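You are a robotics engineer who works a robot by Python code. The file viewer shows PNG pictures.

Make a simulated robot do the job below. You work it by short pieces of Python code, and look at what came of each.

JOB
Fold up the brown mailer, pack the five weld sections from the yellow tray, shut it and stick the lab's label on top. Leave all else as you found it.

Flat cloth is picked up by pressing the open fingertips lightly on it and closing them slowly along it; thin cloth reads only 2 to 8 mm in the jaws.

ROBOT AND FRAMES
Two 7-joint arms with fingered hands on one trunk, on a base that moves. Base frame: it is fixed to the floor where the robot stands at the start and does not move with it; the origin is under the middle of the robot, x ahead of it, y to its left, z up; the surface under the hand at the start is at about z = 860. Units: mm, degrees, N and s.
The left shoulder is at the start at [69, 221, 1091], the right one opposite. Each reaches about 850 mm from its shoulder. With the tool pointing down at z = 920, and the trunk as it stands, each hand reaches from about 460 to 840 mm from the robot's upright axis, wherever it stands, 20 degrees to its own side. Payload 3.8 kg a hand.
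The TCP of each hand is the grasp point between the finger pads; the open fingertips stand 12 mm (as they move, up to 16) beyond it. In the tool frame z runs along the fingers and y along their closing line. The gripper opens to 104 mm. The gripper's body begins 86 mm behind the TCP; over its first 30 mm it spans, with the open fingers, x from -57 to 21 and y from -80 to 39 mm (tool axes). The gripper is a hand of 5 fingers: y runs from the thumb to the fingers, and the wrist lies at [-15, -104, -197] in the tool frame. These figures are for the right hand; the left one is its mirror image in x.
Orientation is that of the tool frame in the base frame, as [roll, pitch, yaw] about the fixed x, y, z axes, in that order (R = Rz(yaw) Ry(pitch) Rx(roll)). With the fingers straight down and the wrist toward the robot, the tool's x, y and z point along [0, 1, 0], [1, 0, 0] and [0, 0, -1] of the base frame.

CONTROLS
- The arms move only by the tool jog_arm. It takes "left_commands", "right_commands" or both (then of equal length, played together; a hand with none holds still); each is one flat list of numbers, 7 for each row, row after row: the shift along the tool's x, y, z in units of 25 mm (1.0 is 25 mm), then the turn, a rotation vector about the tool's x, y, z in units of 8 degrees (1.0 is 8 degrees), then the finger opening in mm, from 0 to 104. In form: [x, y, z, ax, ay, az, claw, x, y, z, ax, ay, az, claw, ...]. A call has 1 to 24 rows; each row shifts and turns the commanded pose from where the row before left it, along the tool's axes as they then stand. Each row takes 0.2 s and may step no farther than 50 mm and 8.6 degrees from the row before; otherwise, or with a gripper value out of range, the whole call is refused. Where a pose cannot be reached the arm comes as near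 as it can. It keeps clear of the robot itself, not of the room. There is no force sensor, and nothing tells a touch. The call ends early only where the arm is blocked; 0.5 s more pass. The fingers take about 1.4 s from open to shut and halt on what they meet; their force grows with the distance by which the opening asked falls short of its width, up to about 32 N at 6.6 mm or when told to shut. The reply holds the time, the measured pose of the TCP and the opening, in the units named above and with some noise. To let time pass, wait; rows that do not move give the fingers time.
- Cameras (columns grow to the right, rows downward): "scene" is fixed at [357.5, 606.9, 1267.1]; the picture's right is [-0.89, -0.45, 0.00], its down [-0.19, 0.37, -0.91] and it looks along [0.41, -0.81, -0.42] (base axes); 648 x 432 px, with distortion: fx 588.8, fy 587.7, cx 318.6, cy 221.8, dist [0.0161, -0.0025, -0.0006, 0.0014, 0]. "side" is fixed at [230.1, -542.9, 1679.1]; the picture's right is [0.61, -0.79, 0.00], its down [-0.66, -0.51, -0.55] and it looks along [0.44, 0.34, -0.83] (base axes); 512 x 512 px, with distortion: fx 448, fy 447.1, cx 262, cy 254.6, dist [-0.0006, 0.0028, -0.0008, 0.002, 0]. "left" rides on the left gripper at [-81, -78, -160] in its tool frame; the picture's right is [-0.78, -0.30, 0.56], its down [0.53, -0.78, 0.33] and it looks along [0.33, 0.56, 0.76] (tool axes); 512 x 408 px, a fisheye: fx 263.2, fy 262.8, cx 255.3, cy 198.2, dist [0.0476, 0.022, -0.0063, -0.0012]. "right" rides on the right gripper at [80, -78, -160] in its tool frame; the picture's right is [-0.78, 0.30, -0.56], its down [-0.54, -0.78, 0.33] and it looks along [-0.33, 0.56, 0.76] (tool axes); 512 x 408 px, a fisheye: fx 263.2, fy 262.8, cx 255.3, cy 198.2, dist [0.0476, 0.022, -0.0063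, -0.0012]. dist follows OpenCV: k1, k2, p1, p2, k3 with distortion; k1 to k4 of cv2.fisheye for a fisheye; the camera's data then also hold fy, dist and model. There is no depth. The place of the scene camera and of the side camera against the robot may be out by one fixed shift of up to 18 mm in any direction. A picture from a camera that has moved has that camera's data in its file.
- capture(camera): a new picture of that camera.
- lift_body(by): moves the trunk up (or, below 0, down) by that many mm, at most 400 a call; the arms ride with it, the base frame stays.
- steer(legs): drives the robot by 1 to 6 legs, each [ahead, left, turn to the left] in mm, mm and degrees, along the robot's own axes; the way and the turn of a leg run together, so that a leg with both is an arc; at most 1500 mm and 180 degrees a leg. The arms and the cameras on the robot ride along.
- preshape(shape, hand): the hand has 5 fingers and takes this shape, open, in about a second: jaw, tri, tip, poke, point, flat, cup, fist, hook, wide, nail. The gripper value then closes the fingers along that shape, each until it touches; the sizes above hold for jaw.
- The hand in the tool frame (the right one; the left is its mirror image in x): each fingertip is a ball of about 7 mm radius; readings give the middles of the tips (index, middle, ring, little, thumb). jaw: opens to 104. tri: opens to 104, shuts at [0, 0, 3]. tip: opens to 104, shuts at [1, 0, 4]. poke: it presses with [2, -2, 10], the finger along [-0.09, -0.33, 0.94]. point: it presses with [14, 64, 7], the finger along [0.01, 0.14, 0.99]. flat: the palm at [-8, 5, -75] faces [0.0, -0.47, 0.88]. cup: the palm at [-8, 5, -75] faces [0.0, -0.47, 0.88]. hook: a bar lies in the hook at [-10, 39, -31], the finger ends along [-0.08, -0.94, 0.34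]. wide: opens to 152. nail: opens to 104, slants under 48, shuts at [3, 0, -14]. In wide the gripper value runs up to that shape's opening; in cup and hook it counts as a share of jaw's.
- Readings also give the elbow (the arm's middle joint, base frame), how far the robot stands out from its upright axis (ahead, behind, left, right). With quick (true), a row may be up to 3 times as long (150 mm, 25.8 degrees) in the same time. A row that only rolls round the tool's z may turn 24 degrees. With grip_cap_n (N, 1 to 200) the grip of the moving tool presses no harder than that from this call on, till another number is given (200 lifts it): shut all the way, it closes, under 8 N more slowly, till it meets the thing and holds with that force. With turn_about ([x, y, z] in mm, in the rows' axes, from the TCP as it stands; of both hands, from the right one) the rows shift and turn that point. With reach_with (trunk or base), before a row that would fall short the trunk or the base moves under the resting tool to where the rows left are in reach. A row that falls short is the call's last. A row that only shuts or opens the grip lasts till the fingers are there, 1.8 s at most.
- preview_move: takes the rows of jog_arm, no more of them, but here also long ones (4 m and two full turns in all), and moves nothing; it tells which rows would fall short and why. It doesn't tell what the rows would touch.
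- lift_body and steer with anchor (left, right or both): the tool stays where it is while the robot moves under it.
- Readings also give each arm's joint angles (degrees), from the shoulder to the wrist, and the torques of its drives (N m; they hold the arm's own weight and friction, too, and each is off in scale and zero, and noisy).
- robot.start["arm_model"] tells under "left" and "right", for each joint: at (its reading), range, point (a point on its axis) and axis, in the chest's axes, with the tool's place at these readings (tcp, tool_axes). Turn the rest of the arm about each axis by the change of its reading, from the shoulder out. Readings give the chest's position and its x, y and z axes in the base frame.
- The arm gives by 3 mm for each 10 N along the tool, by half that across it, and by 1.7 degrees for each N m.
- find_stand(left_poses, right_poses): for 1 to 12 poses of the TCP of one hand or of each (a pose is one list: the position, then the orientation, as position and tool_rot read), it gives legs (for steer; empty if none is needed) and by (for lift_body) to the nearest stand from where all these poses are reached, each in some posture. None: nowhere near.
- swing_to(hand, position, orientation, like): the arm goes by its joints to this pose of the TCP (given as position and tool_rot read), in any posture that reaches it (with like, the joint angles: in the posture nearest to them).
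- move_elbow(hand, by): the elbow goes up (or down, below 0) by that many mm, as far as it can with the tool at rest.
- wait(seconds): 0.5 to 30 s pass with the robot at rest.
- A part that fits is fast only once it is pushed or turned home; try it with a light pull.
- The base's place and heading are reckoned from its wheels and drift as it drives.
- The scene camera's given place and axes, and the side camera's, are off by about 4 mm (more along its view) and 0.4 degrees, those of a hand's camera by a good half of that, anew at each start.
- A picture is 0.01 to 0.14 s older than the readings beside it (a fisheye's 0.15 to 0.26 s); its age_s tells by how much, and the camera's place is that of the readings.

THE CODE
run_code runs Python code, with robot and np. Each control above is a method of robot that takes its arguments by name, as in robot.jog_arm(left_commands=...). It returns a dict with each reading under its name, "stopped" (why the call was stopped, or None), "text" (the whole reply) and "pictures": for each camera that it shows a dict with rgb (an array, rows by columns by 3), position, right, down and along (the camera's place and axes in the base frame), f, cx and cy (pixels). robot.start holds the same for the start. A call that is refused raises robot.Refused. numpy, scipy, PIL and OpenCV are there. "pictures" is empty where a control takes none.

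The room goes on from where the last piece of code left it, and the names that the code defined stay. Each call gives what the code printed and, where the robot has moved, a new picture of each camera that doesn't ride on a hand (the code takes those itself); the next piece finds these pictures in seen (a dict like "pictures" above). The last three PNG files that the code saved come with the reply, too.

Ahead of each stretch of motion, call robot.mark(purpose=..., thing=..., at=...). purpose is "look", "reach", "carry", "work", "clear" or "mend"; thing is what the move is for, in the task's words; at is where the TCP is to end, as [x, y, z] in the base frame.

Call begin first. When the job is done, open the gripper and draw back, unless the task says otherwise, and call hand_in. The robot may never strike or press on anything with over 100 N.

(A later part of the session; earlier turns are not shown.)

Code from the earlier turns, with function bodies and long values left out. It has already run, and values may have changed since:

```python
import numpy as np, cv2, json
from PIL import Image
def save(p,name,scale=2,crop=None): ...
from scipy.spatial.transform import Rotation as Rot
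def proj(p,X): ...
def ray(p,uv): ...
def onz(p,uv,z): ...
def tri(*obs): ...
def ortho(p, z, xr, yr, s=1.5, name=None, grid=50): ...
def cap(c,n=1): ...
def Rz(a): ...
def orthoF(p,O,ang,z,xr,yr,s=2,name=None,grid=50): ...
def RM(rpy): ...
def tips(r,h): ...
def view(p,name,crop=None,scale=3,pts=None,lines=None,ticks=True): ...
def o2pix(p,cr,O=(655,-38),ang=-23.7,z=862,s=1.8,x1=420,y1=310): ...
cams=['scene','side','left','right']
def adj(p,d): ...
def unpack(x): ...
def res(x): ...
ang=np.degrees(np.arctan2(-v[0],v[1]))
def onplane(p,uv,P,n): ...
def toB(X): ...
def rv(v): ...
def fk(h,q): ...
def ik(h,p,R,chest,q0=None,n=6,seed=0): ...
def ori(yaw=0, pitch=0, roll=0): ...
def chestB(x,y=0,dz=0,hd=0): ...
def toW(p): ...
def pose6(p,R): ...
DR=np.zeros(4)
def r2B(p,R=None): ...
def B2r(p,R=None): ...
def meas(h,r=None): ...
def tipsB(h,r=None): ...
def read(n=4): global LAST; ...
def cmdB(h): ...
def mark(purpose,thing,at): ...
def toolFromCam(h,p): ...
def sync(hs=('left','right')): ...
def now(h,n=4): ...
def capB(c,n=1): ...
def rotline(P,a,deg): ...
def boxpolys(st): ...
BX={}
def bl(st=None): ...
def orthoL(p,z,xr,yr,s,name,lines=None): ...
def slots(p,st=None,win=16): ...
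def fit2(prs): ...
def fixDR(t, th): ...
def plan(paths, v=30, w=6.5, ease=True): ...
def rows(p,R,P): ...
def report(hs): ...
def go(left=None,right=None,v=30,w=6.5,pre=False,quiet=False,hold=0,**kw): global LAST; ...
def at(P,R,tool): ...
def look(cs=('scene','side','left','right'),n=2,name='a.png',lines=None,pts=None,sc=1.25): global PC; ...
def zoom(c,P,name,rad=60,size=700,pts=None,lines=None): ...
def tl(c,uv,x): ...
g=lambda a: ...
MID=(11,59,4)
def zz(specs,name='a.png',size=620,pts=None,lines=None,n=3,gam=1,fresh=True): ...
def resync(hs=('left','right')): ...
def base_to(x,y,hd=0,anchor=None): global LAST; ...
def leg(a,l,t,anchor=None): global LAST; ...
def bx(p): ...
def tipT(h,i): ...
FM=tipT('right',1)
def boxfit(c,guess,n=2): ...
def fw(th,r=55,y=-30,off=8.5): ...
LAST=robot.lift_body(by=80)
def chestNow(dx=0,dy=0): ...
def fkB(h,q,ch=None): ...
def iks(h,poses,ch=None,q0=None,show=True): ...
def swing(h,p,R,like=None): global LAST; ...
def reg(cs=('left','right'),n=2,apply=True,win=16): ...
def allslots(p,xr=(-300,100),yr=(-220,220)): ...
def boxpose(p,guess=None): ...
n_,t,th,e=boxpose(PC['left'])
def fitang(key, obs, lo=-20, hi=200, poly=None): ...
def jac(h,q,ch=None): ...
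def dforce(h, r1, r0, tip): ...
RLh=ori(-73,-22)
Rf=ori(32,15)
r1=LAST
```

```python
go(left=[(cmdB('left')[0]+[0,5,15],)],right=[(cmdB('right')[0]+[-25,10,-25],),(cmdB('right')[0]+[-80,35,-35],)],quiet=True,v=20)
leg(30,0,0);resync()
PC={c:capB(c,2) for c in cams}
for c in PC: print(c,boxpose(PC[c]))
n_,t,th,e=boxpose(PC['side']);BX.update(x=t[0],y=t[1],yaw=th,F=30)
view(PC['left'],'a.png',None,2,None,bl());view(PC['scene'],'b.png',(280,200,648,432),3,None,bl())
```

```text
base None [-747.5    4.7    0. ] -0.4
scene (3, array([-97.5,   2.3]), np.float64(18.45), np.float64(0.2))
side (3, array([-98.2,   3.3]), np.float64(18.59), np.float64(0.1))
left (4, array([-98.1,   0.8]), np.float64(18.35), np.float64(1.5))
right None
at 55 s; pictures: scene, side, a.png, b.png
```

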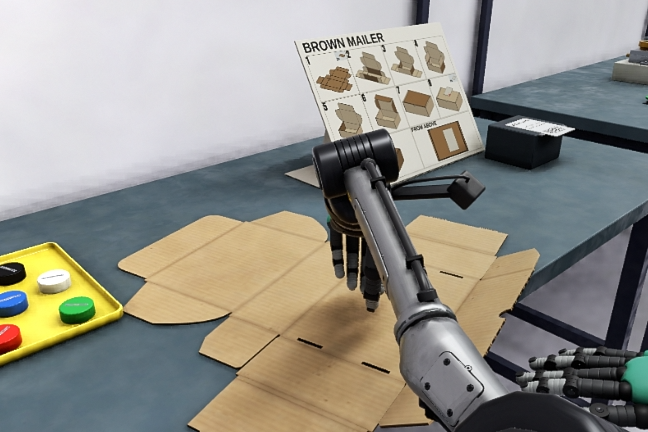

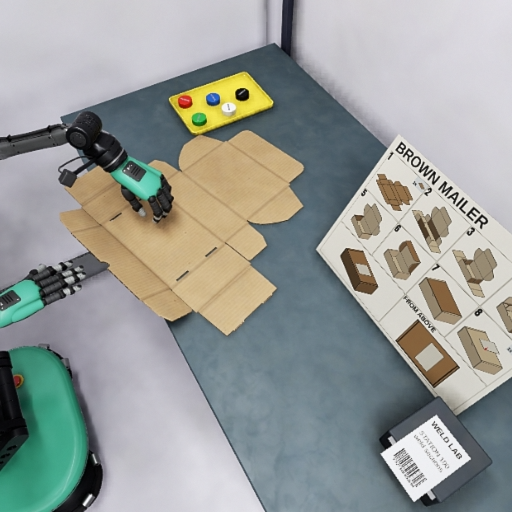

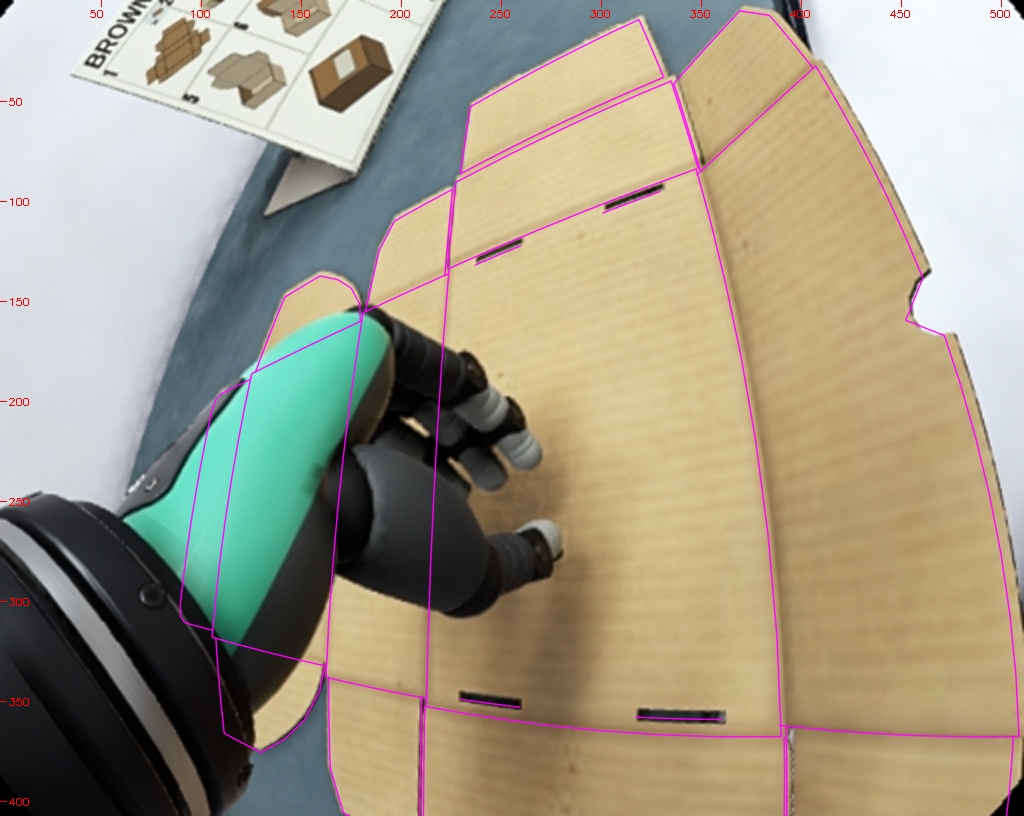

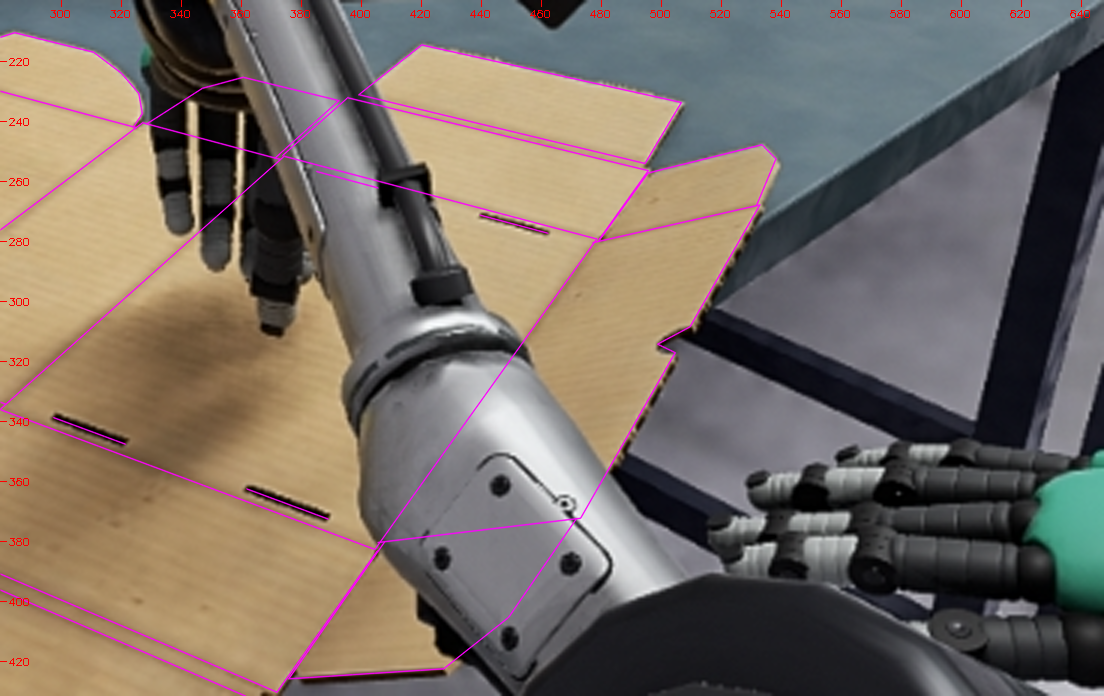

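```python
BX.update(x=-98,y=2.6,yaw=18.5,F=30)
RLh=ori(-71.5,-22);Rf=ori(34,15)
mark('mend','brown mailer front wall',at(fw(22,66,45),Rf,FM))
go(left=[(at(bx((15,33,45)),RLh,MID),RLh,104),(at(bx((15,33,18)),RLh,MID),RLh,104)],right=[(at(fw(8,80,45),Rf,FM),Rf),(at(fw(18,66,45),Rf,FM),Rf)],quiet=True)
resync();r0=LAST;print(tipsB('left').round(1))
go(left=[(at(bx((15,33,2)),RLh,MID),RLh)],v=8)
print(dforce('left',LAST,r0,MID))
```

```text
[[-109.4   32.8   16.1]
 [ -92.4   39.4   15.5]
 [ -77.5   42.3   16.7]
 [ -60.1   42.3   36.5]
 [-138.8  137.7   60.7]]
left pos [-119.6   84.1   33.9] err [ 2.  -1.5  6.1] [-0.3 -0.7 -0.5] grip 102.7 q [ 75   4 -46  39  55 -86 -48] elb [-423.  225.  236.]
   tips [[-109.2, 31.1, 9.7], [-93.3, 38.5, 9.7], [-77.1, 40.1, 10.7], [-60.0, 40.0, 30.8], [-137.7, 136.6, 53.4]]
[-0.5  0.2 -9.7]
at 58 s; pictures: scene, side
```

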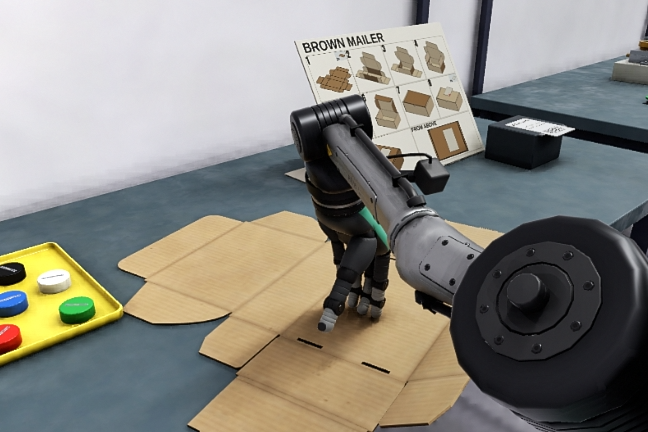

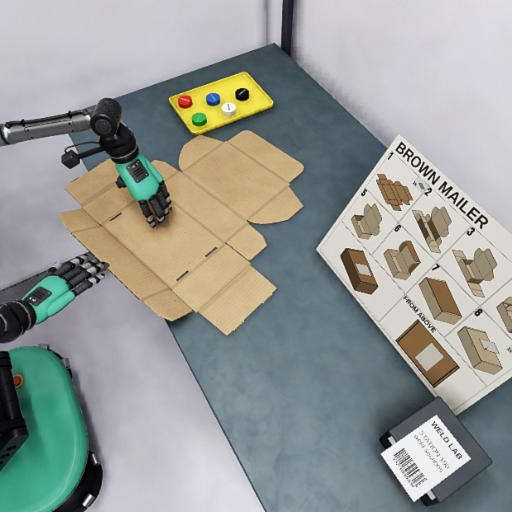

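```python
print(r0['left_joint torques'],LAST['left_joint torques'])
mark('work','brown mailer front wall',at(fw(90,66,45),Rf,FM))
go(left=[(at(bx((15,33,-4)),RLh,MID),RLh)],v=8)
print(LAST['left_joint torques'],dforce('left',LAST,r0,MID));rr0=LAST
go(right=[(at(fw(t,66,45),Rf,FM),Rf) for t in(30,45,60,75,90)],v=12)
print(dforce('right',LAST,rr0,FM));report(['left'])
PC={c:capB(c,2) for c in cams}
for c in PC: print(c,boxpose(PC[c]))
BX['F']=90;view(PC['left'],'a.png',None,1.5,None,bl())
```

```text
[19.58, -1.32, 4.35, 4.61, 0.3, 0.2, 0.04] [13.07, 0.02, 2.19, 2.67, -0.06, -0.38, 0.15]
left pos [-120.4   83.5   34.1] err [ 1.2 -2.1 12.3] [-1.1 -1.4 -0.5] grip 102.1 q [ 75   5 -46  40  55 -86 -48] elb [-426.  227.  235.]
   tips [[-109.8, 30.2, 10.8], [-94.1, 38.8, 11.0], [-77.7, 39.2, 12.1], [-60.9, 39.3, 32.3], [-138.8, 136.3, 52.6]]
[8.36, 0.35, 0.89, 0.95, -0.36, -0.81, 0.05] [ -0.7  -0.2 -16.9]
right pos [-284.3  -24.9   23.2] err [-3.1  2.1  1.6] [-0.1  0.1  0.2] grip 96.0 q [ 58  50 -74 123  26 -50  48] elb [-539. -422.  198.]
   tips [[-219.8, 33.0, 71.8], [-199.1, 20.9, 68.8], [-191.6, -1.9, 75.5], [-200.3, -34.4, 77.7], [-270.8, 33.0, 83.6]]
[10.4  5.9  2.4]
left pos [-119.7   85.2   34.8] err [ 1.9 -0.4 13. ] [-1.1 -1.4 -0.4] grip 103.4 q [ 75   5 -46  40  55 -86 -48] elb [-424.  229.  236.]
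   tips [[-109.0, 31.9, 11.5], [-92.2, 38.6, 11.3], [-76.9, 41.0, 12.8], [-60.1, 41.1, 33.0], [-138.2, 137.9, 53.3]]
scene None
side (3, array([-97.3,   3.5]), np.float64(18.23), np.float64(0.2))
left (3, array([-96.5,   1.5]), np.float64(17.91), np.float64(0.3))
right None
at 61 s; pictures: scene, side, a.png
```

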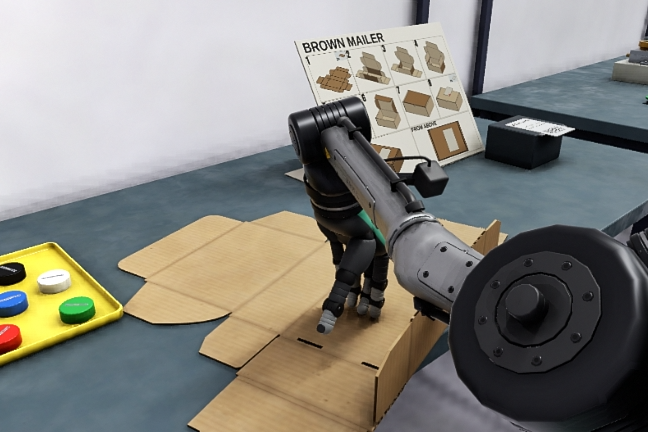

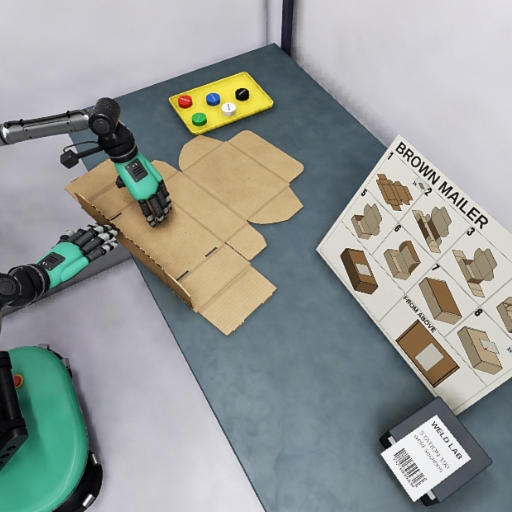

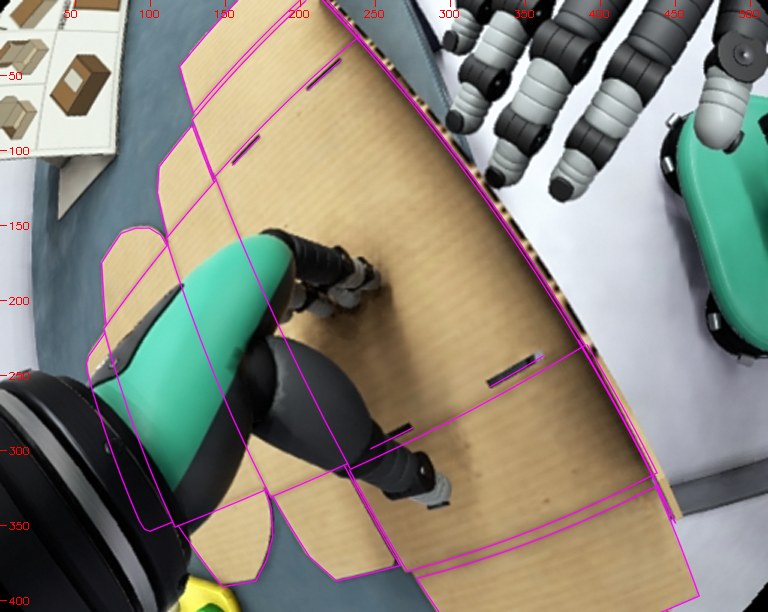

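```python
BX.update(x=-97.2,y=2.8,yaw=18.2)
mark('work','brown mailer front wall',at(fw(131,61,45),Rf,FM))
go(right=[(at(fw(t,61,45),Rf,FM),Rf) for t in(98,110,120,131)],v=10)
PC={c:capB(c,2) for c in('left','side')};BX['F']=128
view(PC['left'],'a.png',None,1.6,None,bl());view(PC['side'],'b.png',(40,120,280,360),3.5,None,bl())
print(boxpose(PC['side']))
```

```text
right pos [-241.8   -9.6   10. ] err [-1.5  3.6  2.8] [ 0.4 -0.7  0.3] grip 96.0 q [ 59  43 -74 112  27 -47  45] elb [-518. -397.  188.]
   tips [[-178.1, 48.1, 59.9], [-154.2, 36.3, 62.4], [-152.3, 12.2, 59.5], [-158.5, -19.3, 65.6], [-229.3, 47.9, 71.0]]
None
at 63 s; pictures: scene, side, a.png, b.png
```

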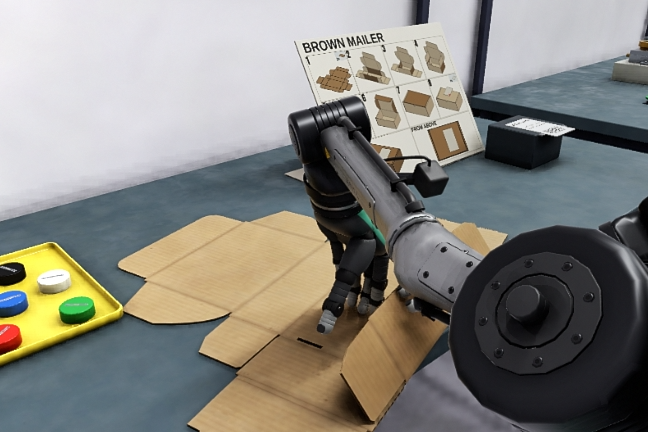

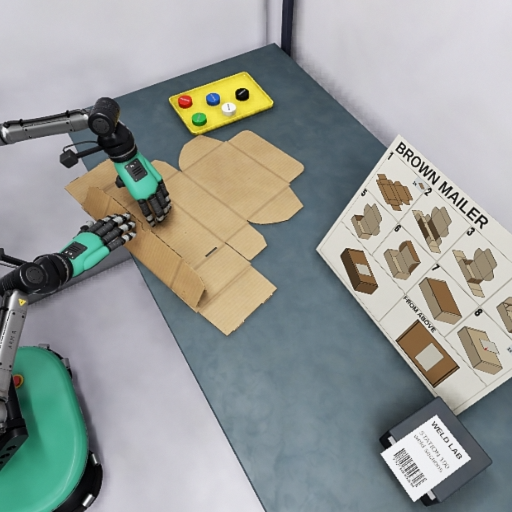

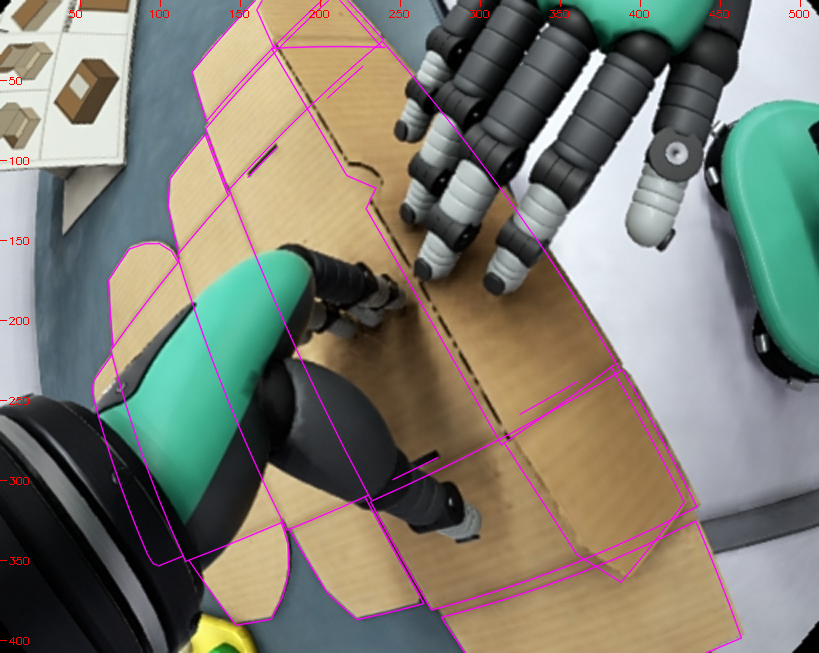

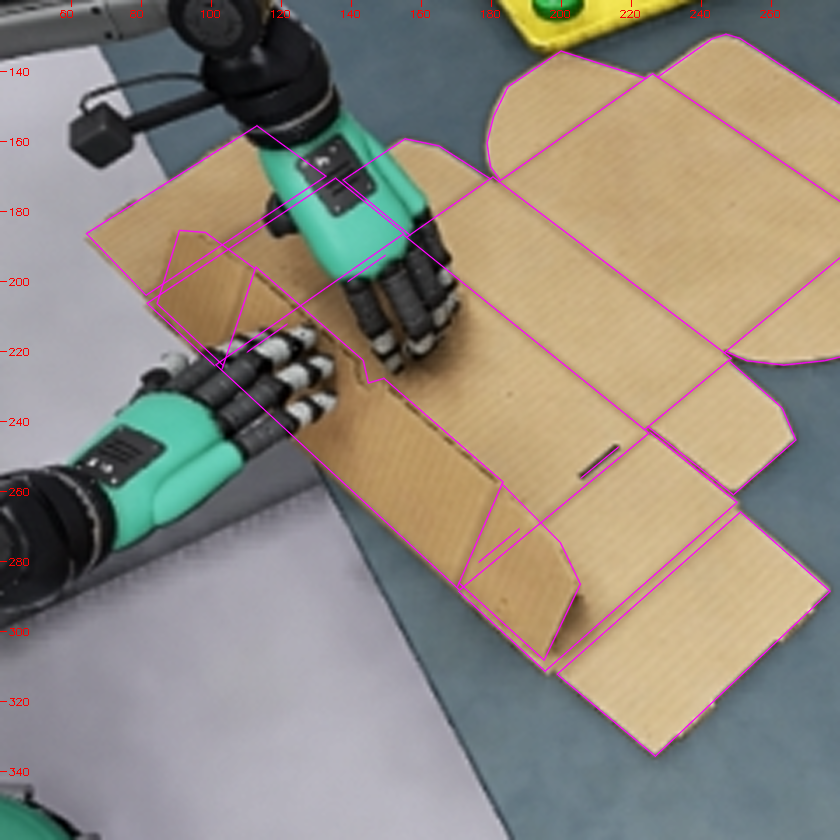

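```python
mark('clear','brown mailer front wall',at(fw(66,61,40),Rf,FM))
go(right=[(at(fw(t,61,45),Rf,FM),Rf) for t in(110,90)]+[(at(fw(68,61,42),Rf,FM),Rf)],v=18,quiet=True)
PC={c:capB(c,2) for c in('left','side','scene')};BX['F']=90
view(PC['left'],'a.png',None,1.6,None,bl());view(PC['side'],'b.png',(40,120,280,360),3.5,None,bl())
print(boxpose(PC['side']))
```

```text
(3, array([-97.8,   3.2]), np.float64(18.5), np.float64(0.2))
at 65 s; pictures: scene, side, a.png, b.png
```

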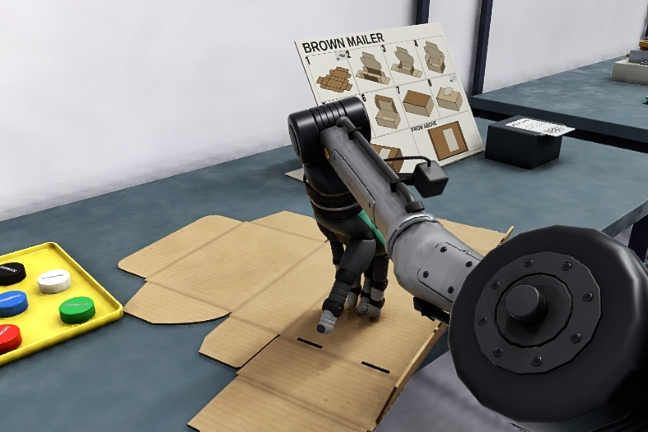

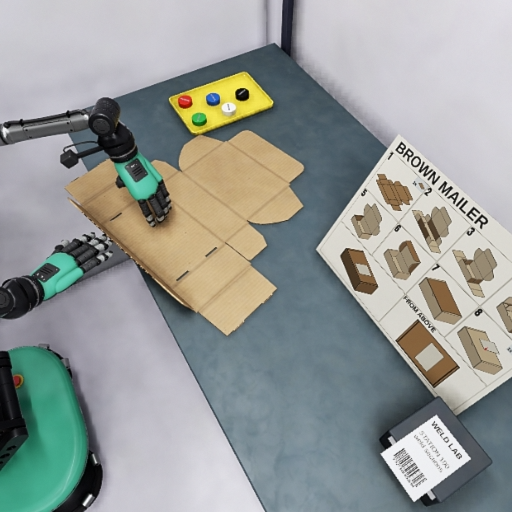

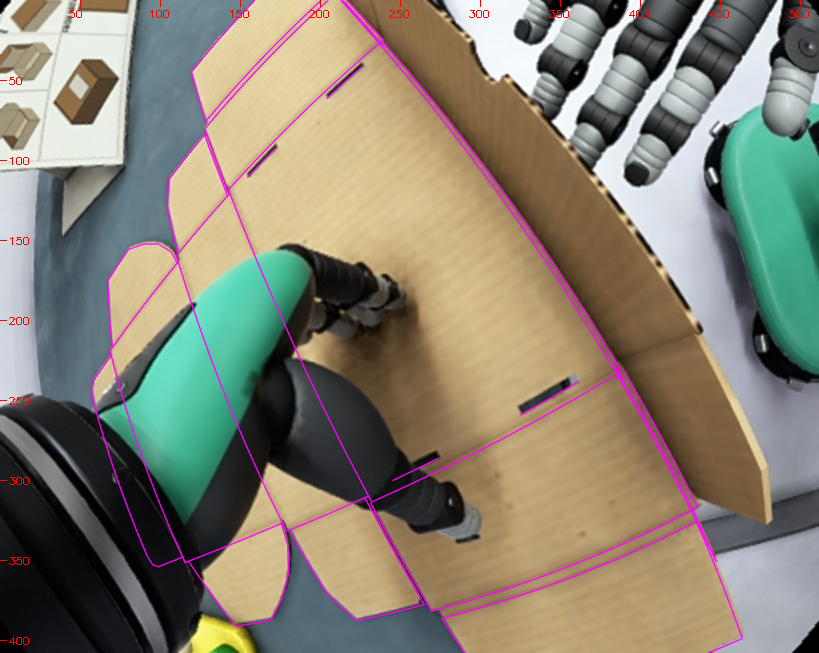

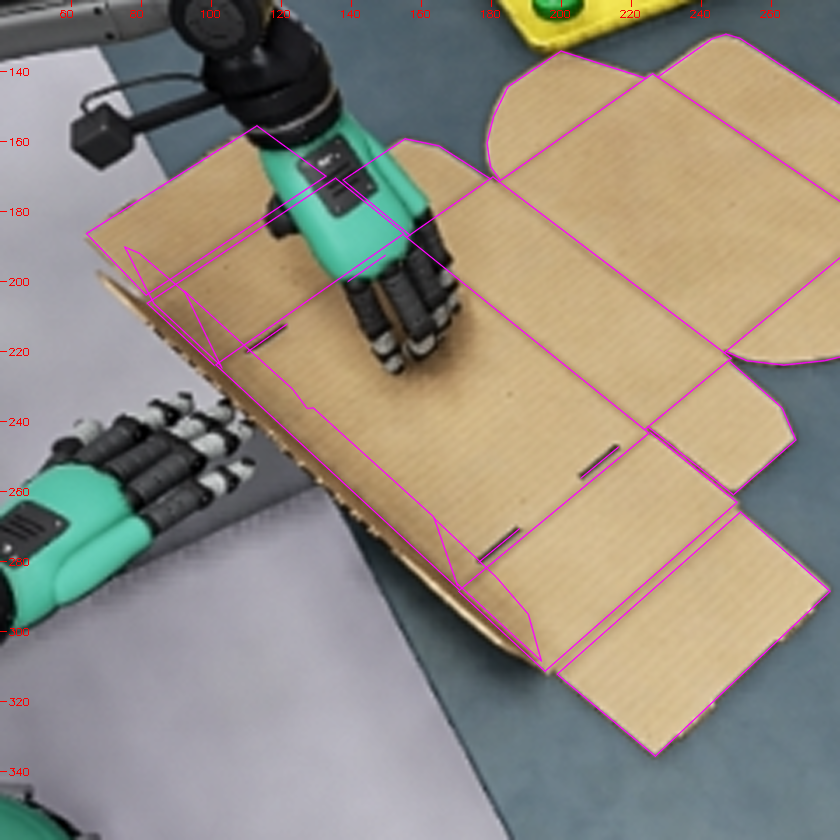

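```python
def pick(key,obs,lo=-20,hi=200):
    # obs: [(cam,(u,v),panel,vertex index)]
    def cost(a):
        st=dict(BX);st[key]=a;P=boxpolys(st)
        return np.sqrt(np.mean([np.sum((proj(PC[c],P[n][i])[0]-uv)**2) for c,uv,n,i in obs]))
    A=np.arange(lo,hi,.5);c=[cost(a) for a in A];return A[np.argmin(c)],round(min(c),2)
print(pick('F',[('left',(435,208),'F',5)]),tipsB('right').round(),LAST['right_fingertips'])
r1=LAST
go(right=[(at(fw(52,61,40),Rf,FM),Rf)],v=18,quiet=True)
print(dforce('right',r1,LAST,FM))
PC={c:capB(c,2) for c in('left','side','scene')};BX['F']=65
view(PC['left'],'a.png',None,1.6,None,bl())
```

```text
(np.float64(69.5), np.float64(2.37)) [[-237.   22.   59.]
 [-217.   11.   55.]
 [-211.  -14.   59.]
 [-218.  -45.   65.]
 [-288.   23.   71.]] [[11.6, 95.5, -24.9], [-9.7, 104.1, -17.7], [-32.6, 96.4, -24.1], [-55.1, 76.0, -36.2], [40.3, 57.8, -47.1]]
[1.6 0.3 1. ]
at 66 s; pictures: scene, side, a.png
```

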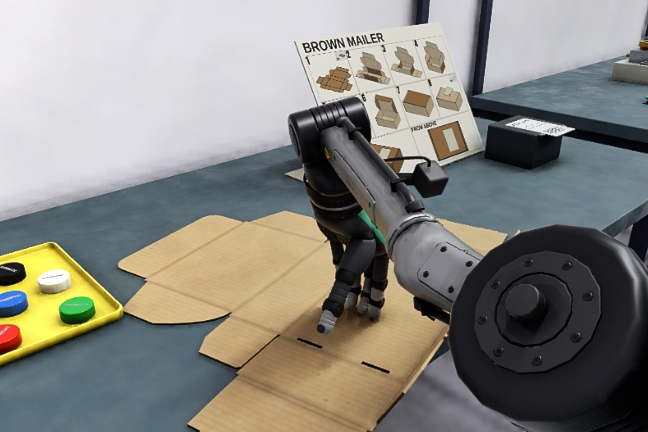

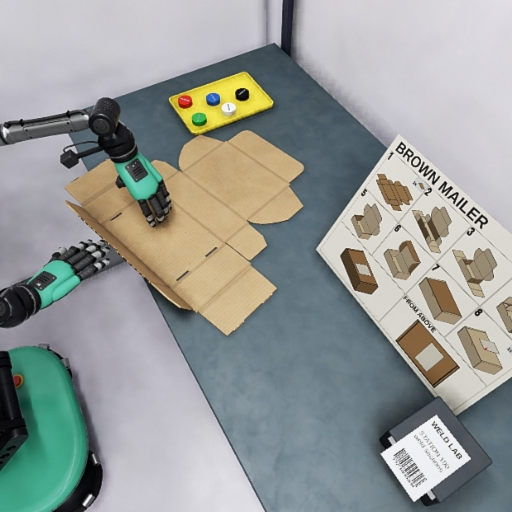

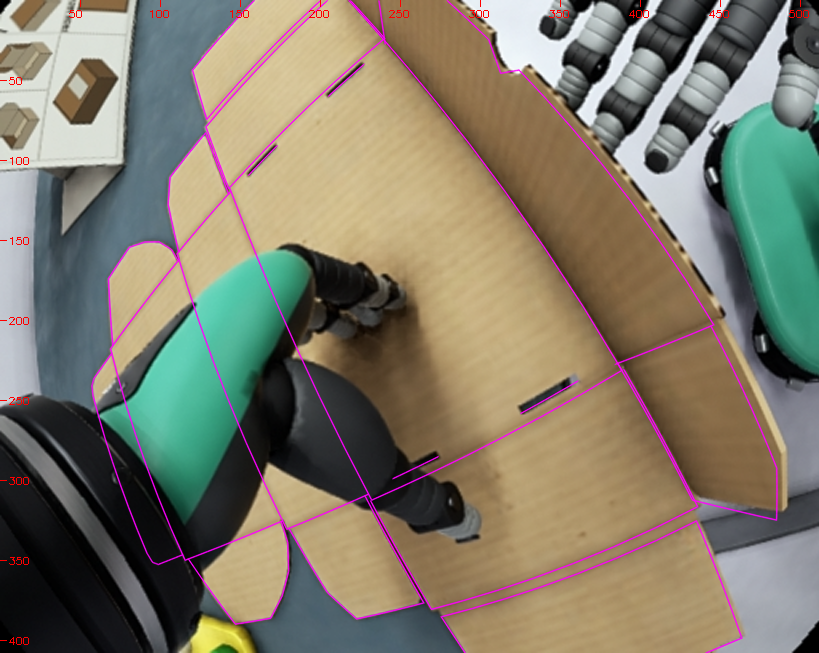

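```python
KN=np.array([[12,22,-78],[-11,22,-81],[-33,20,-82],[-52,11,-86.]]);LEN=[(48,26,19),(50,32,20),(50,32,19),(44,22,18)]
def chain(K,T,L,cpl,sg):
    d=T-K;D=np.linalg.norm(d[1:]);A=np.radians(np.arange(0,110,.5))
    ends=L[0]+L[1]*np.exp(1j*A)+L[2]*np.exp(1j*A*(1+cpl));i=np.argmin(abs(abs(ends)-D));a=A[i]
    pts=np.cumsum([0,L[0],L[1]*np.exp(1j*sg*a),L[2]*np.exp(1j*sg*a*(1+cpl))]);pts=pts/pts[-1]*(d[1]+1j*d[2])
    f=np.cumsum([0,*L])/sum(L);return np.c_[K[0]+f*d[0],K[1]+pts.real,K[2]+pts.imag]
def handS(h,T):
    # spheres (tool frame): list of (name,centre,radius)
    m=np.array([1 if h=='right' else -1,1,1.]);T=np.array(T,float)*m;o=[]
    def caps(n,a,b,r0,r1=None,st=6):
        r1=r1 or r0;k=max(2,int(np.linalg.norm(np.array(a)-b)/st)+1)
        for f in np.linspace(0,1,k):o.append((n,(np.array(a)+(np.array(b)-a)*f)*m,r0+(r1-r0)*f))
    for i,n in enumerate(('index','middle','ring','little')):
        c=chain(KN[i],T[i],LEN[i],1.05 if i<2 else 1.04,1)
        caps(n+'1',c[0],c[1],9.5);caps(n+'2',c[1],c[2],8.5,8);caps(n+'3',c[2],c[3],7.5,7)
        caps('palm',KN[i]+[-np.sign(KN[i][0]+15)*3,-6,-3],[KN[i][0]*.6-6,-45,-118],14,18,10)
    if T[4][0]>25:
        B=np.array([8,-35,-100.]);caps('thumb1',B,B+(T[4]-B)*.5,17,12);caps('thumb2',B+(T[4]-B)*.5,T[4],10,8.5)
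    else:
        c=chain(np.array([0,-27,-98.]),T[4],(48.5,32,25),1.4,-1);caps('thumb1',c[0],c[1],17,12);caps('thumb2',c[1],c[2],10);caps('thumb3',c[2],c[3],9,8)
    caps('flange',[-15,-58,-136],[-15,-80,-165],30,36,12);caps('wrist',[-15,-85,-172],[-15,-104,-197],40,50,12)
    caps('camera',[82,-80,-163],[90,-93,-181],22,22,10);caps('camera',[20,-90,-178],[85,-92,-180],9,9,12)
    return o
def handB(h,p,R,T):
    o=handS(h,T);return [x[0] for x in o],np.array([x[1] for x in o])@R.T+p,np.array([x[2] for x in o])
def dpoly(C,P):
    n=np.cross(P[1]-P[0],P[2]-P[1]);n/=np.linalg.norm(n);u=(P[1]-P[0])/np.linalg.norm(P[1]-P[0]);v=np.cross(n,u)
    Q=np.c_[(P-P[0])@u,(P-P[0])@v].astype(np.float32);d=C-P[0]
    e=np.array([max(0,-cv2.pointPolygonTest(Q,(float(a),float(b)),True)) for a,b in zip(d@u,d@v)]);return np.hypot(e,d@n)
def clear(h,p,R,T,st=None,thr=6,skip=()):
    N,C,r=handB(h,p,R,T);out={};st=dict(BX if st is None else st,zs=1.5)
    for k,P in boxpolys(st).items():
        if k[0]=='s' or k in skip: continue
        d=dpoly(C,P)-r-1.5
        for i in np.nonzero(d<thr)[0]: out[(N[i],k)]=min(out.get((N[i],k),99),d[i])
    on=C[:,0]>-178-.04*C[:,1];d=np.where(on,C[:,2],np.hypot(np.maximum(C[:,2],0),C[:,0]+178+.04*C[:,1]))-r
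    d=np.where((C[:,0]>85)&(C[:,0]<360)&(C[:,1]>255)&(C[:,1]<460),d-25,d)
    for i in np.nonzero(d<thr)[0]: out[(N[i],'table')]=min(out.get((N[i],'table'),99),d[i])
    return ' '.join('%s/%s:%.0f'%(a,b,v) for (a,b),v in sorted(out.items(),key=lambda x:x[1]))
def drawhands(c,name,crop=None,scale=2):
    im=view(PC[c],None,crop,scale);cr=np.array((crop or (0,0))[:2])
    for h in('left','right'):
        N,C,r=handB(h,*meas(h),LAST[h+'_fingertips']);uv=(proj(PC[c],C)-cr+.5)*scale;dd=np.linalg.norm(C-PC[c]['position'],axis=1);mk=np.zeros(im.shape[:2],np.uint8)
        for a,b,d in zip(uv,r,dd):
            if abs(a).max()<4000 and d>b*1.5: cv2.circle(mk,(int(a[0]),int(a[1])),int(b/d*PC[c]['f']*scale),255,-1)
        cv2.drawContours(im,cv2.findContours(mk,cv2.RETR_LIST,cv2.CHAIN_APPROX_NONE)[0],-1,(255,0,0),1)
    Image.fromarray(im).save(name)
drawhands('side','a.png',(0,100,220,340),4);drawhands('scene','b.png',(270,80,480,350),3.5);drawhands('left','c.png',None,1.5)
JAW=np.array([[6,58.3,3.2],[-11,59,4],[-28,60,0],[-42.5,57,-19],[0,-58.5,2]]);FLAT=np.array([[11.6,95.5,-24.9],[-11.2,105.2,-19.3],[-33.5,97.4,-23.5],[-55.1,76,-36.2],[40.3,57.8,-47.1]])
SHUT=np.array([[6,7,4],[-11,7,4],[-27,8,0],[-42,10,-12],[0,-8,3.]])
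def TP(h,T): return np.array(T)*[1 if h=='right' else -1,1,1]
def jawT(h,g): return TP(h,SHUT+(JAW-SHUT)*g/104)
```

```text
at 66 s; pictures: a.png, b.png, c.png
```

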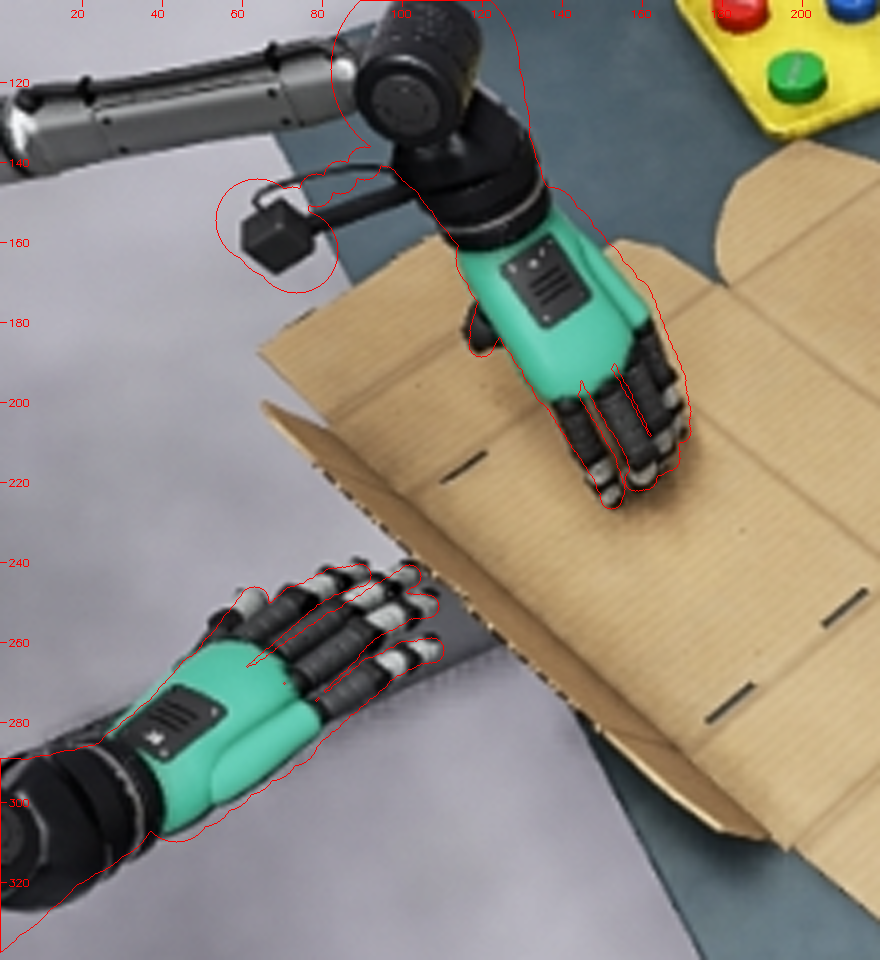

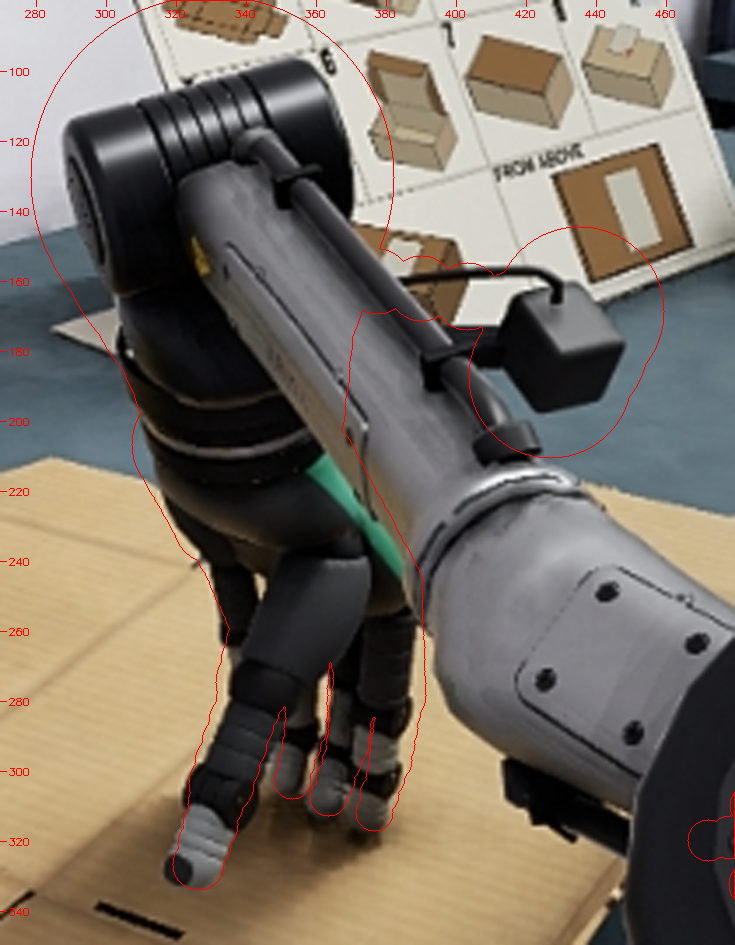

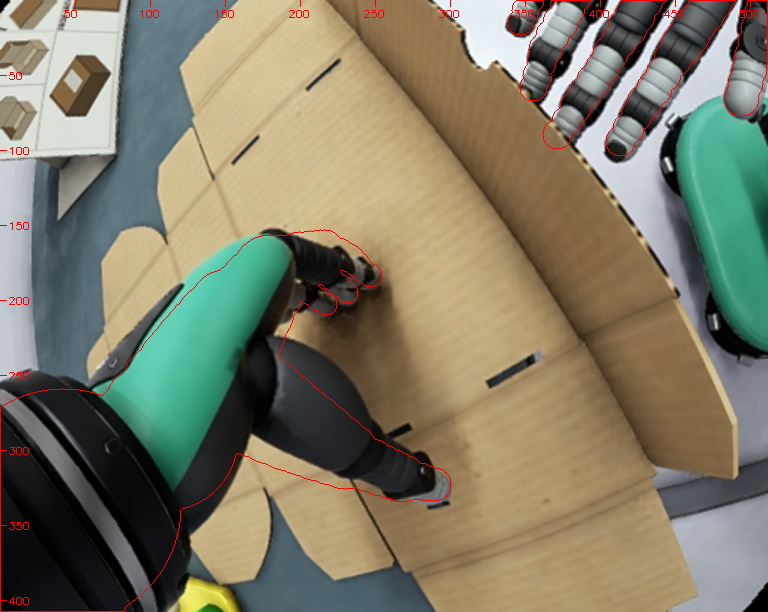

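```python
def fb(f,b):
    f=np.array(f,float);f/=np.linalg.norm(f);b=np.array(b,float);b-=f*(b@f);b/=np.linalg.norm(b)
    y=.8*f+.6*b;z=.6*f-.8*b;return np.array([np.cross(y,z),y,z]).T
def RBX(): return Rz(BX.get('yaw',0))
d2r=np.radians
FML=TP('left',FLAT)[1]
def backpose(th,L,y,gam,beta,lag=0,off=9):
    t=d2r(th);e=np.array([np.cos(t),0,np.sin(t)]);n=np.array([-np.sin(t),0,np.cos(t)])
    P=np.array([78.5,y,1.5])+e*L-n*off
    f=np.cos(d2r(beta))*(np.array([0,-1,0])*np.cos(d2r(gam))-e*np.sin(d2r(gam)))+n*np.sin(d2r(beta))
    t=d2r(th-lag);R=RBX()@fb(f,[-np.sin(t),0,np.cos(t)]);return at(bx(P),R,FML),R
BX.update(x=-97.7,y=3,yaw=18.4,F=63)
seq=[(25,85,85,5,-14,5),(40,80,80,12,-10,5),(60,75,75,18,-3,5),(90,72,70,22,3,5),(120,72,70,20,8,10),(150,72,70,15,15,20),(168,72,70,10,25,30)]
for dx in(90,140):
    print('dx',dx);o=iks('left',[backpose(*s) for s in seq],chestNow(dx),q0=[70,20,-50,50,90,-90,-60])
for s in seq: print(s[0],clear('left',*backpose(*s),TP('left',FLAT),dict(BX,B=s[0],F=178),3))
Image.new('RGB',(8,8)).save('a.png')
```

```text
dx 90
   0.0 [  59   25  -31   35  100  -67 -108] elb [-385.  335.  178.]
   0.0 [  59   26  -30   39  100  -68 -122] elb [-386.  339.  179.]
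   0.0 [  56   28  -28   49  100  -67 -136] elb [-397.  349.  170.]
   0.0 [  43   32  -21   75   92  -59 -149] elb [-443.  371.  135.]
   0.0 [  28   34  -15   93   91  -48 -168] elb [-498.  383.  103.]
   27.6 [  26   50  -30  106   90  -26 -170] elb [-524.  439.  141.]
   27.9 [  39   58  -50  108   90  -18 -170] elb [-505.  462.  186.]
dx 140
   0.0 [ 41  29 -17  61  90 -69 -97] elb [-393.  360.  126.]
   0.0 [  42   29  -16   64   90  -69 -111] elb [-391.  360.  128.]
   0.0 [  41   30  -15   70   91  -69 -128] elb [-396.  363.  125.]
   0.0 [  31   35  -14   90   89  -59 -144] elb [-437.  385.  111.]
   0.0 [  17   38  -11  105   90  -46 -164] elb [-493.  401.   97.]
   23.2 [  15   55  -25  116   90  -22 -170] elb [-512.  457.  148.]
   22.2 [  32   65  -48  117   90  -13 -170] elb [-486.  482.  202.]
25 middle2/Dl:-9 little2/Dl:-7 middle1/Dl:-7 little3/Dl:-7 thumb2/EBl:-7 index3/B:-7 ring3/L:-7 ring2/L:-7 middle2/L:-7 thumb1/EBl:-6 ring2/Dl:-5 middle3/L:-5 index2/B:-4 index2/EBl:-2 ring3/Dl:-2 little1/Dl:-2 index3/EBl:-1 middle2/B:-1 middle3/B:-0 middle3/Dl:-0 little3/L:1 middle2/EBl:2 index1/EBl:2 ring1/Dl:3
40 thumb2/EBl:-11 middle1/Dl:-11 middle2/Dl:-10 little2/Dl:-9 index3/B:-9 ring2/L:-9 thumb1/EBl:-8 ring3/L:-8 little3/Dl:-8 little1/Dl:-7 middle2/L:-6 index2/B:-6 ring2/Dl:-5 index2/EBl:-5 little3/L:-4 ring1/Dl:-4 middle3/L:-3 palm/Dl:-3 index1/EBl:-2 little2/L:-2 middle2/B:-2 middle3/B:-1 index3/EBl:-1 middle2/EBl:2
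60 ring1/Dl:-11 index1/EBl:-10 ring2/L:-10 index2/B:-9 index3/B:-9 index2/EBl:-8 ring2/Dl:-8 little1/Dl:-7 ring3/L:-7 palm/Dl:-7 little2/Dl:-6 middle1/Dl:-6 middle2/Dl:-3 middle2/L:-3 little2/L:-2 thumb2/EBl:-2 little3/L:-2 middle2/B:-1 little3/Dl:-1 ring1/L:-1 middle3/L:-1 middle3/B:-1 index3/EBl:1 thumb1/EBl:3
90 ring1/Dl:-8 index1/EBl:-8 ring1/L:-7 ring2/Dl:-7 index2/EBl:-7 ring2/L:-7 index2/B:-7 index3/B:-6 ring3/L:-4 index1/B:-0 little1/Dl:0 middle3/B:0 middle2/L:1 middle2/B:1 middle1/Dl:1 middle3/L:1 little2/Dl:1 middle2/Dl:2 index1/Dl:2 little2/L:2 middle1/L:3 palm/Dl:3 index2/Dl:3
120 index2/B:-5 index1/EBl:-5 index3/B:-5 index2/EBl:-5 ring1/Dl:-1 ring2/L:-1 ring1/L:-1 ring2/Dl:-0 ring3/L:-0 middle3/B:0 index1/B:1 middle3/L:2 middle2/B:2 middle2/L:2
150 index2/B:-5 index3/B:-5 index2/EBl:-3 index1/EBl:-2 middle3/B:1 thumb2/EBl:2 middle3/L:3
168 index3/B:-4 index2/B:-3 middle3/B:0 index2/EBl:2 thumb2/EBl:3 middle3/L:3
at 66 s; pictures: a.png
```

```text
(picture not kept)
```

```python
_chain=chain
def chain(K,T,L,cpl,sg):
    if sg>0 and T[1]>66: return np.array([K+(T-K)*f for f in np.cumsum([0,*L])/sum(L)])
    if sg<0: K=np.array([0,-24,-88.]);L=(42,30,25)
    return _chain(K,T,L,cpl,sg)
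def backpose2(th,L,y,gam,beta,lag=0,off=9):
    t=d2r(th);e=np.array([np.cos(t),0,np.sin(t)]);n=np.array([-np.sin(t),0,np.cos(t)])
    P=np.array([78.5,y,1.5])+e*L-n*off
    f=np.cos(d2r(beta))*(np.array([0,-1,0])*np.cos(d2r(gam))-e*np.sin(d2r(gam)))+n*np.sin(d2r(beta))
    t=d2r(th-lag);R=RBX()@fb(f,[np.sin(t),0,-np.cos(t)]);return at(bx(P),R,FML),R
seq=[(25,75,75,25,-8,0),(30,72,70,25,-4,5),(40,70,70,25,2,10),(60,70,70,25,10,12),(90,70,65,25,14,12),(120,70,65,20,16,12),(150,70,65,15,22,10),(168,70,65,10,30,8)]
for dx in(100,150,200):
    print('dx',dx);o=iks('left',[backpose2(*s) for s in seq],chestNow(dx),q0=[70,20,-50,50,90,-90,60])
for s in seq: print(s[0],clear('left',*backpose2(*s),TP('left',FLAT),dict(BX,B=s[0],F=178),3))
Image.new('RGB',(8,8)).save('a.png')
```

```text
dx 100
   50.3 [ 71  18 -32  11 119 -98  52] elb [-340.  300.  224.]
   49.9 [ 70  17 -29  11 118 -99  52] elb [-340.  298.  222.]
   48.5 [  71   17  -29   11  118 -101   48] elb [-340.  299.  223.]
   37.6 [  74   18  -43   11  127 -106   32] elb [-336.  297.  233.]
   0.0 [ 67  27 -44  40 121 -99  18] elb [-362.  340.  207.]
   0.0 [ 49  41 -38  77 114 -81   5] elb [-431.  404.  167.]
   0.0 [ 40  48 -38  93 102 -68 -14] elb [-469.  430.  161.]
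   0.0 [ 41  50 -41  98  91 -65 -23] elb [-472.  436.  166.]
dx 150
   19.3 [  69   18  -30   11  118 -105   50] elb [-293.  302.  218.]
   19.0 [  69   18  -28   11  117 -106   50] elb [-293.  300.  216.]
   17.2 [  69   18  -28   11  118 -108   46] elb [-293.  300.  216.]
   4.8 [  73   19  -50   11  133 -112   29] elb [-288.  296.  226.]
   0.0 [ 56  40 -45  65 128 -91  24] elb [-359.  395.  185.]
   0.0 [ 43  52 -40  91 120 -73   7] elb [-420.  442.  177.]
   0.0 [ 35  58 -40 105 107 -60 -12] elb [-453.  464.  183.]
   0.0 [ 36  59 -43 110  94 -58 -20] elb [-454.  467.  188.]
dx 200
   0.0 [  54   26  -26   38  121 -103   59] elb [-288.  339.  161.]
   0.0 [  53   25  -25   38  122 -103   59] elb [-289.  337.  158.]
   0.0 [  52   25  -24   40  123 -105   56] elb [-293.  339.  155.]
   0.0 [  49   28  -23   52  121 -105   46] elb [-307.  353.  147.]
   0.0 [ 37  36 -19  81 113 -96  34] elb [-357.  388.  127.]
   0.0 [ 21  41 -12 104 103 -85  15] elb [-421.  412.  110.]
   0.0 [ 10  45 -10 116  90 -75  -8] elb [-464.  428.  112.]
   0.0 [  9  48 -14 120  80 -72 -18] elb [-466.  437.  121.]
25 middle1/Dl:-11 index1/Dl:-10 index2/L:-10 index2/Dl:-9 index1/L:-9 ring2/EBl:-9 middle2/Dl:-9 little3/EBl:-8 little2/EBl:-8 ring2/B:-7 ring1/EBl:-7 middle2/L:-7 little1/EBl:-6 index3/L:-6 palm/Dl:-5 thumb2/L:-5 ring3/B:-5 little3/B:-4 middle3/L:-3 thumb2/Dl:-2 ring1/Dl:-2 middle2/B:-2 middle3/B:-2 ring2/Dl:-2 middle1/L:-1 ring2/L:1 ring3/EBl:2
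30 palm/Dl:-14 index1/Dl:-10 thumb2/L:-10 thumb2/Dl:-10 middle1/Dl:-9 ring1/EBl:-9 little1/EBl:-8 ring2/EBl:-8 little2/EBl:-8 little3/B:-8 little3/EBl:-7 ring2/B:-7 index1/L:-6 index2/L:-5 thumb1/Dl:-5 middle2/Dl:-5 ring3/B:-5 index2/Dl:-4 middle2/L:-4 middle1/L:-4 ring1/Dl:-2 index3/L:-2 middle2/B:-2 middle3/L:-2 middle3/B:-1 ring2/Dl:-1 ring2/L:1 ring1/B:1
40 thumb1/Dl:-14 little1/EBl:-10 little2/EBl:-9 little3/EBl:-9 little3/B:-8 palm/Dl:-6 thumb2/Dl:-6 ring1/EBl:-5 ring2/B:-4 ring3/B:-4 ring2/EBl:-4 middle1/Dl:-0 middle2/B:0 middle2/L:0 thumb2/L:0 middle3/B:1 middle2/Dl:1 middle3/L:1 middle1/L:1 ring1/Dl:1 index1/L:1 index1/Dl:2 ring2/Dl:2 index2/L:2 index2/Dl:3 index3/L:3
60 little3/EBl:-6 little3/B:-6 ring3/B:-3 little2/EBl:-3 ring2/B:-1 little1/EBl:-1 middle3/B:0 ring2/EBl:2 ring1/EBl:3 middle2/B:3 middle3/L:3 middle2/L:3
90 little3/B:-3 ring3/B:-3 little3/EBl:-2 little2/EBl:0 middle3/B:0 ring2/B:1
120 ring3/B:-3 little3/B:-2 little3/EBl:-0 middle3/B:0 ring2/B:2 little2/EBl:2
150 ring3/B:-1 middle3/B:1 little3/B:2
168 middle3/B:0 ring3/B:1
at 66 s; pictures: a.png
```

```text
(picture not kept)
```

```python
def chestAt(x,y,hd):
    cp,cR=chestNow();b=r2B([*LAST['robot x, y, heading'][:2],860]);h0=LAST['robot x, y, heading'][2]-ang+DR[3];M=Rz(hd-h0)
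    return np.array([x,y,0])+M@(cp-b),M@cR
def zeta(th,r=146,y=95,off=9):
    t=d2r(th);return bx((78.5-r*np.cos(t)-off*np.sin(t),y,1.5+r*np.sin(t)-off*np.cos(t)))
Rz1=ori(30,15);Rf=ori(32,12)
RS=[(at(bx((-100,95,-16)),Rz1,FM),Rz1)]+[(at(zeta(t),Rz1,FM),Rz1) for t in(0,25,50)]+[(at(fw(t,62,45),Rf,FM),Rf) for t in(55,90,130,178)]
LS=[(at(bx((112,95,0)),RLh,MID),RLh),(at(bx((32,33,0)),RLh,MID),RLh)]
LS2=[backpose2(*s) for s in seq]
for st in((-650,0,-25),(-640,20,-20),(-660,60,-30),(-620,40,-15)):
    ch=chestAt(*st);print(st)
    for h,PS,q0 in(('right',RS,None),('left',LS,None),('left',LS2,[54,26,-26,38,121,-103,59])):
        o=iks(h,PS,ch,q0,False);print('  ',h,[round(e) for e,q in o],'q4',[int(q[3]) for e,q in o],'q6',[int(q[5]) for e,q in o])
for t in(0,25,50):
    st=dict(BX,B=t);print(t)
Image.new('RGB',(8,8)).save('a.png')
```

```text
(-650, 0, -25)
   right [0, 0, 0, 0, 0, 0, 0, 0] q4 [116, 110, 115, 111, 128, 122, 113, 102] q6 [-54, -54, -61, -65, -62, -64, -61, -54]
   left [0, 0] q4 [88, 102] q6 [-94, -95]
   left [5, 5, 3, 0, 0, 0, 0, 0] q4 [10, 10, 11, 35, 73, 97, 110, 115] q6 [-112, -112, -112, -106, -84, -57, -38, -30]
(-640, 20, -20)
   right [0, 0, 0, 0, 0, 0, 0, 0] q4 [122, 117, 122, 119, 134, 129, 120, 110] q6 [-55, -55, -62, -67, -58, -60, -57, -51]
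   left [0, 0] q4 [86, 99] q6 [-94, -96]
   left [3, 3, 1, 0, 0, 0, 0, 0] q4 [10, 10, 10, 38, 74, 98, 111, 115] q6 [-109, -109, -112, -106, -91, -79, -70, -66]
(-660, 60, -30)
   right [0, 0, 0, 0, 0, 0, 0, 0] q4 [115, 110, 115, 111, 125, 119, 110, 99] q6 [-46, -46, -53, -57, -52, -54, -52, -46]
   left [0, 0] q4 [90, 101] q6 [-94, -96]
   left [0, 0, 0, 0, 0, 0, 0, 0] q4 [32, 33, 35, 48, 79, 102, 114, 118] q6 [-101, -101, -102, -101, -88, -79, -71, -67]
(-620, 40, -15)
   right [0, 0, 0, 0, 0, 0, 0, 0] q4 [129, 125, 130, 128, 141, 137, 128, 118] q6 [-55, -56, -64, -69, -57, -60, -58, -52]
   left [0, 0] q4 [87, 98] q6 [-94, -96]
   left [0, 0, 0, 0, 0, 0, 0, 0] q4 [26, 26, 30, 44, 77, 100, 113, 117] q6 [-103, -103, -104, -103, -91, -78, -68, -65]
0
25
50
at 66 s; pictures: a.png
```

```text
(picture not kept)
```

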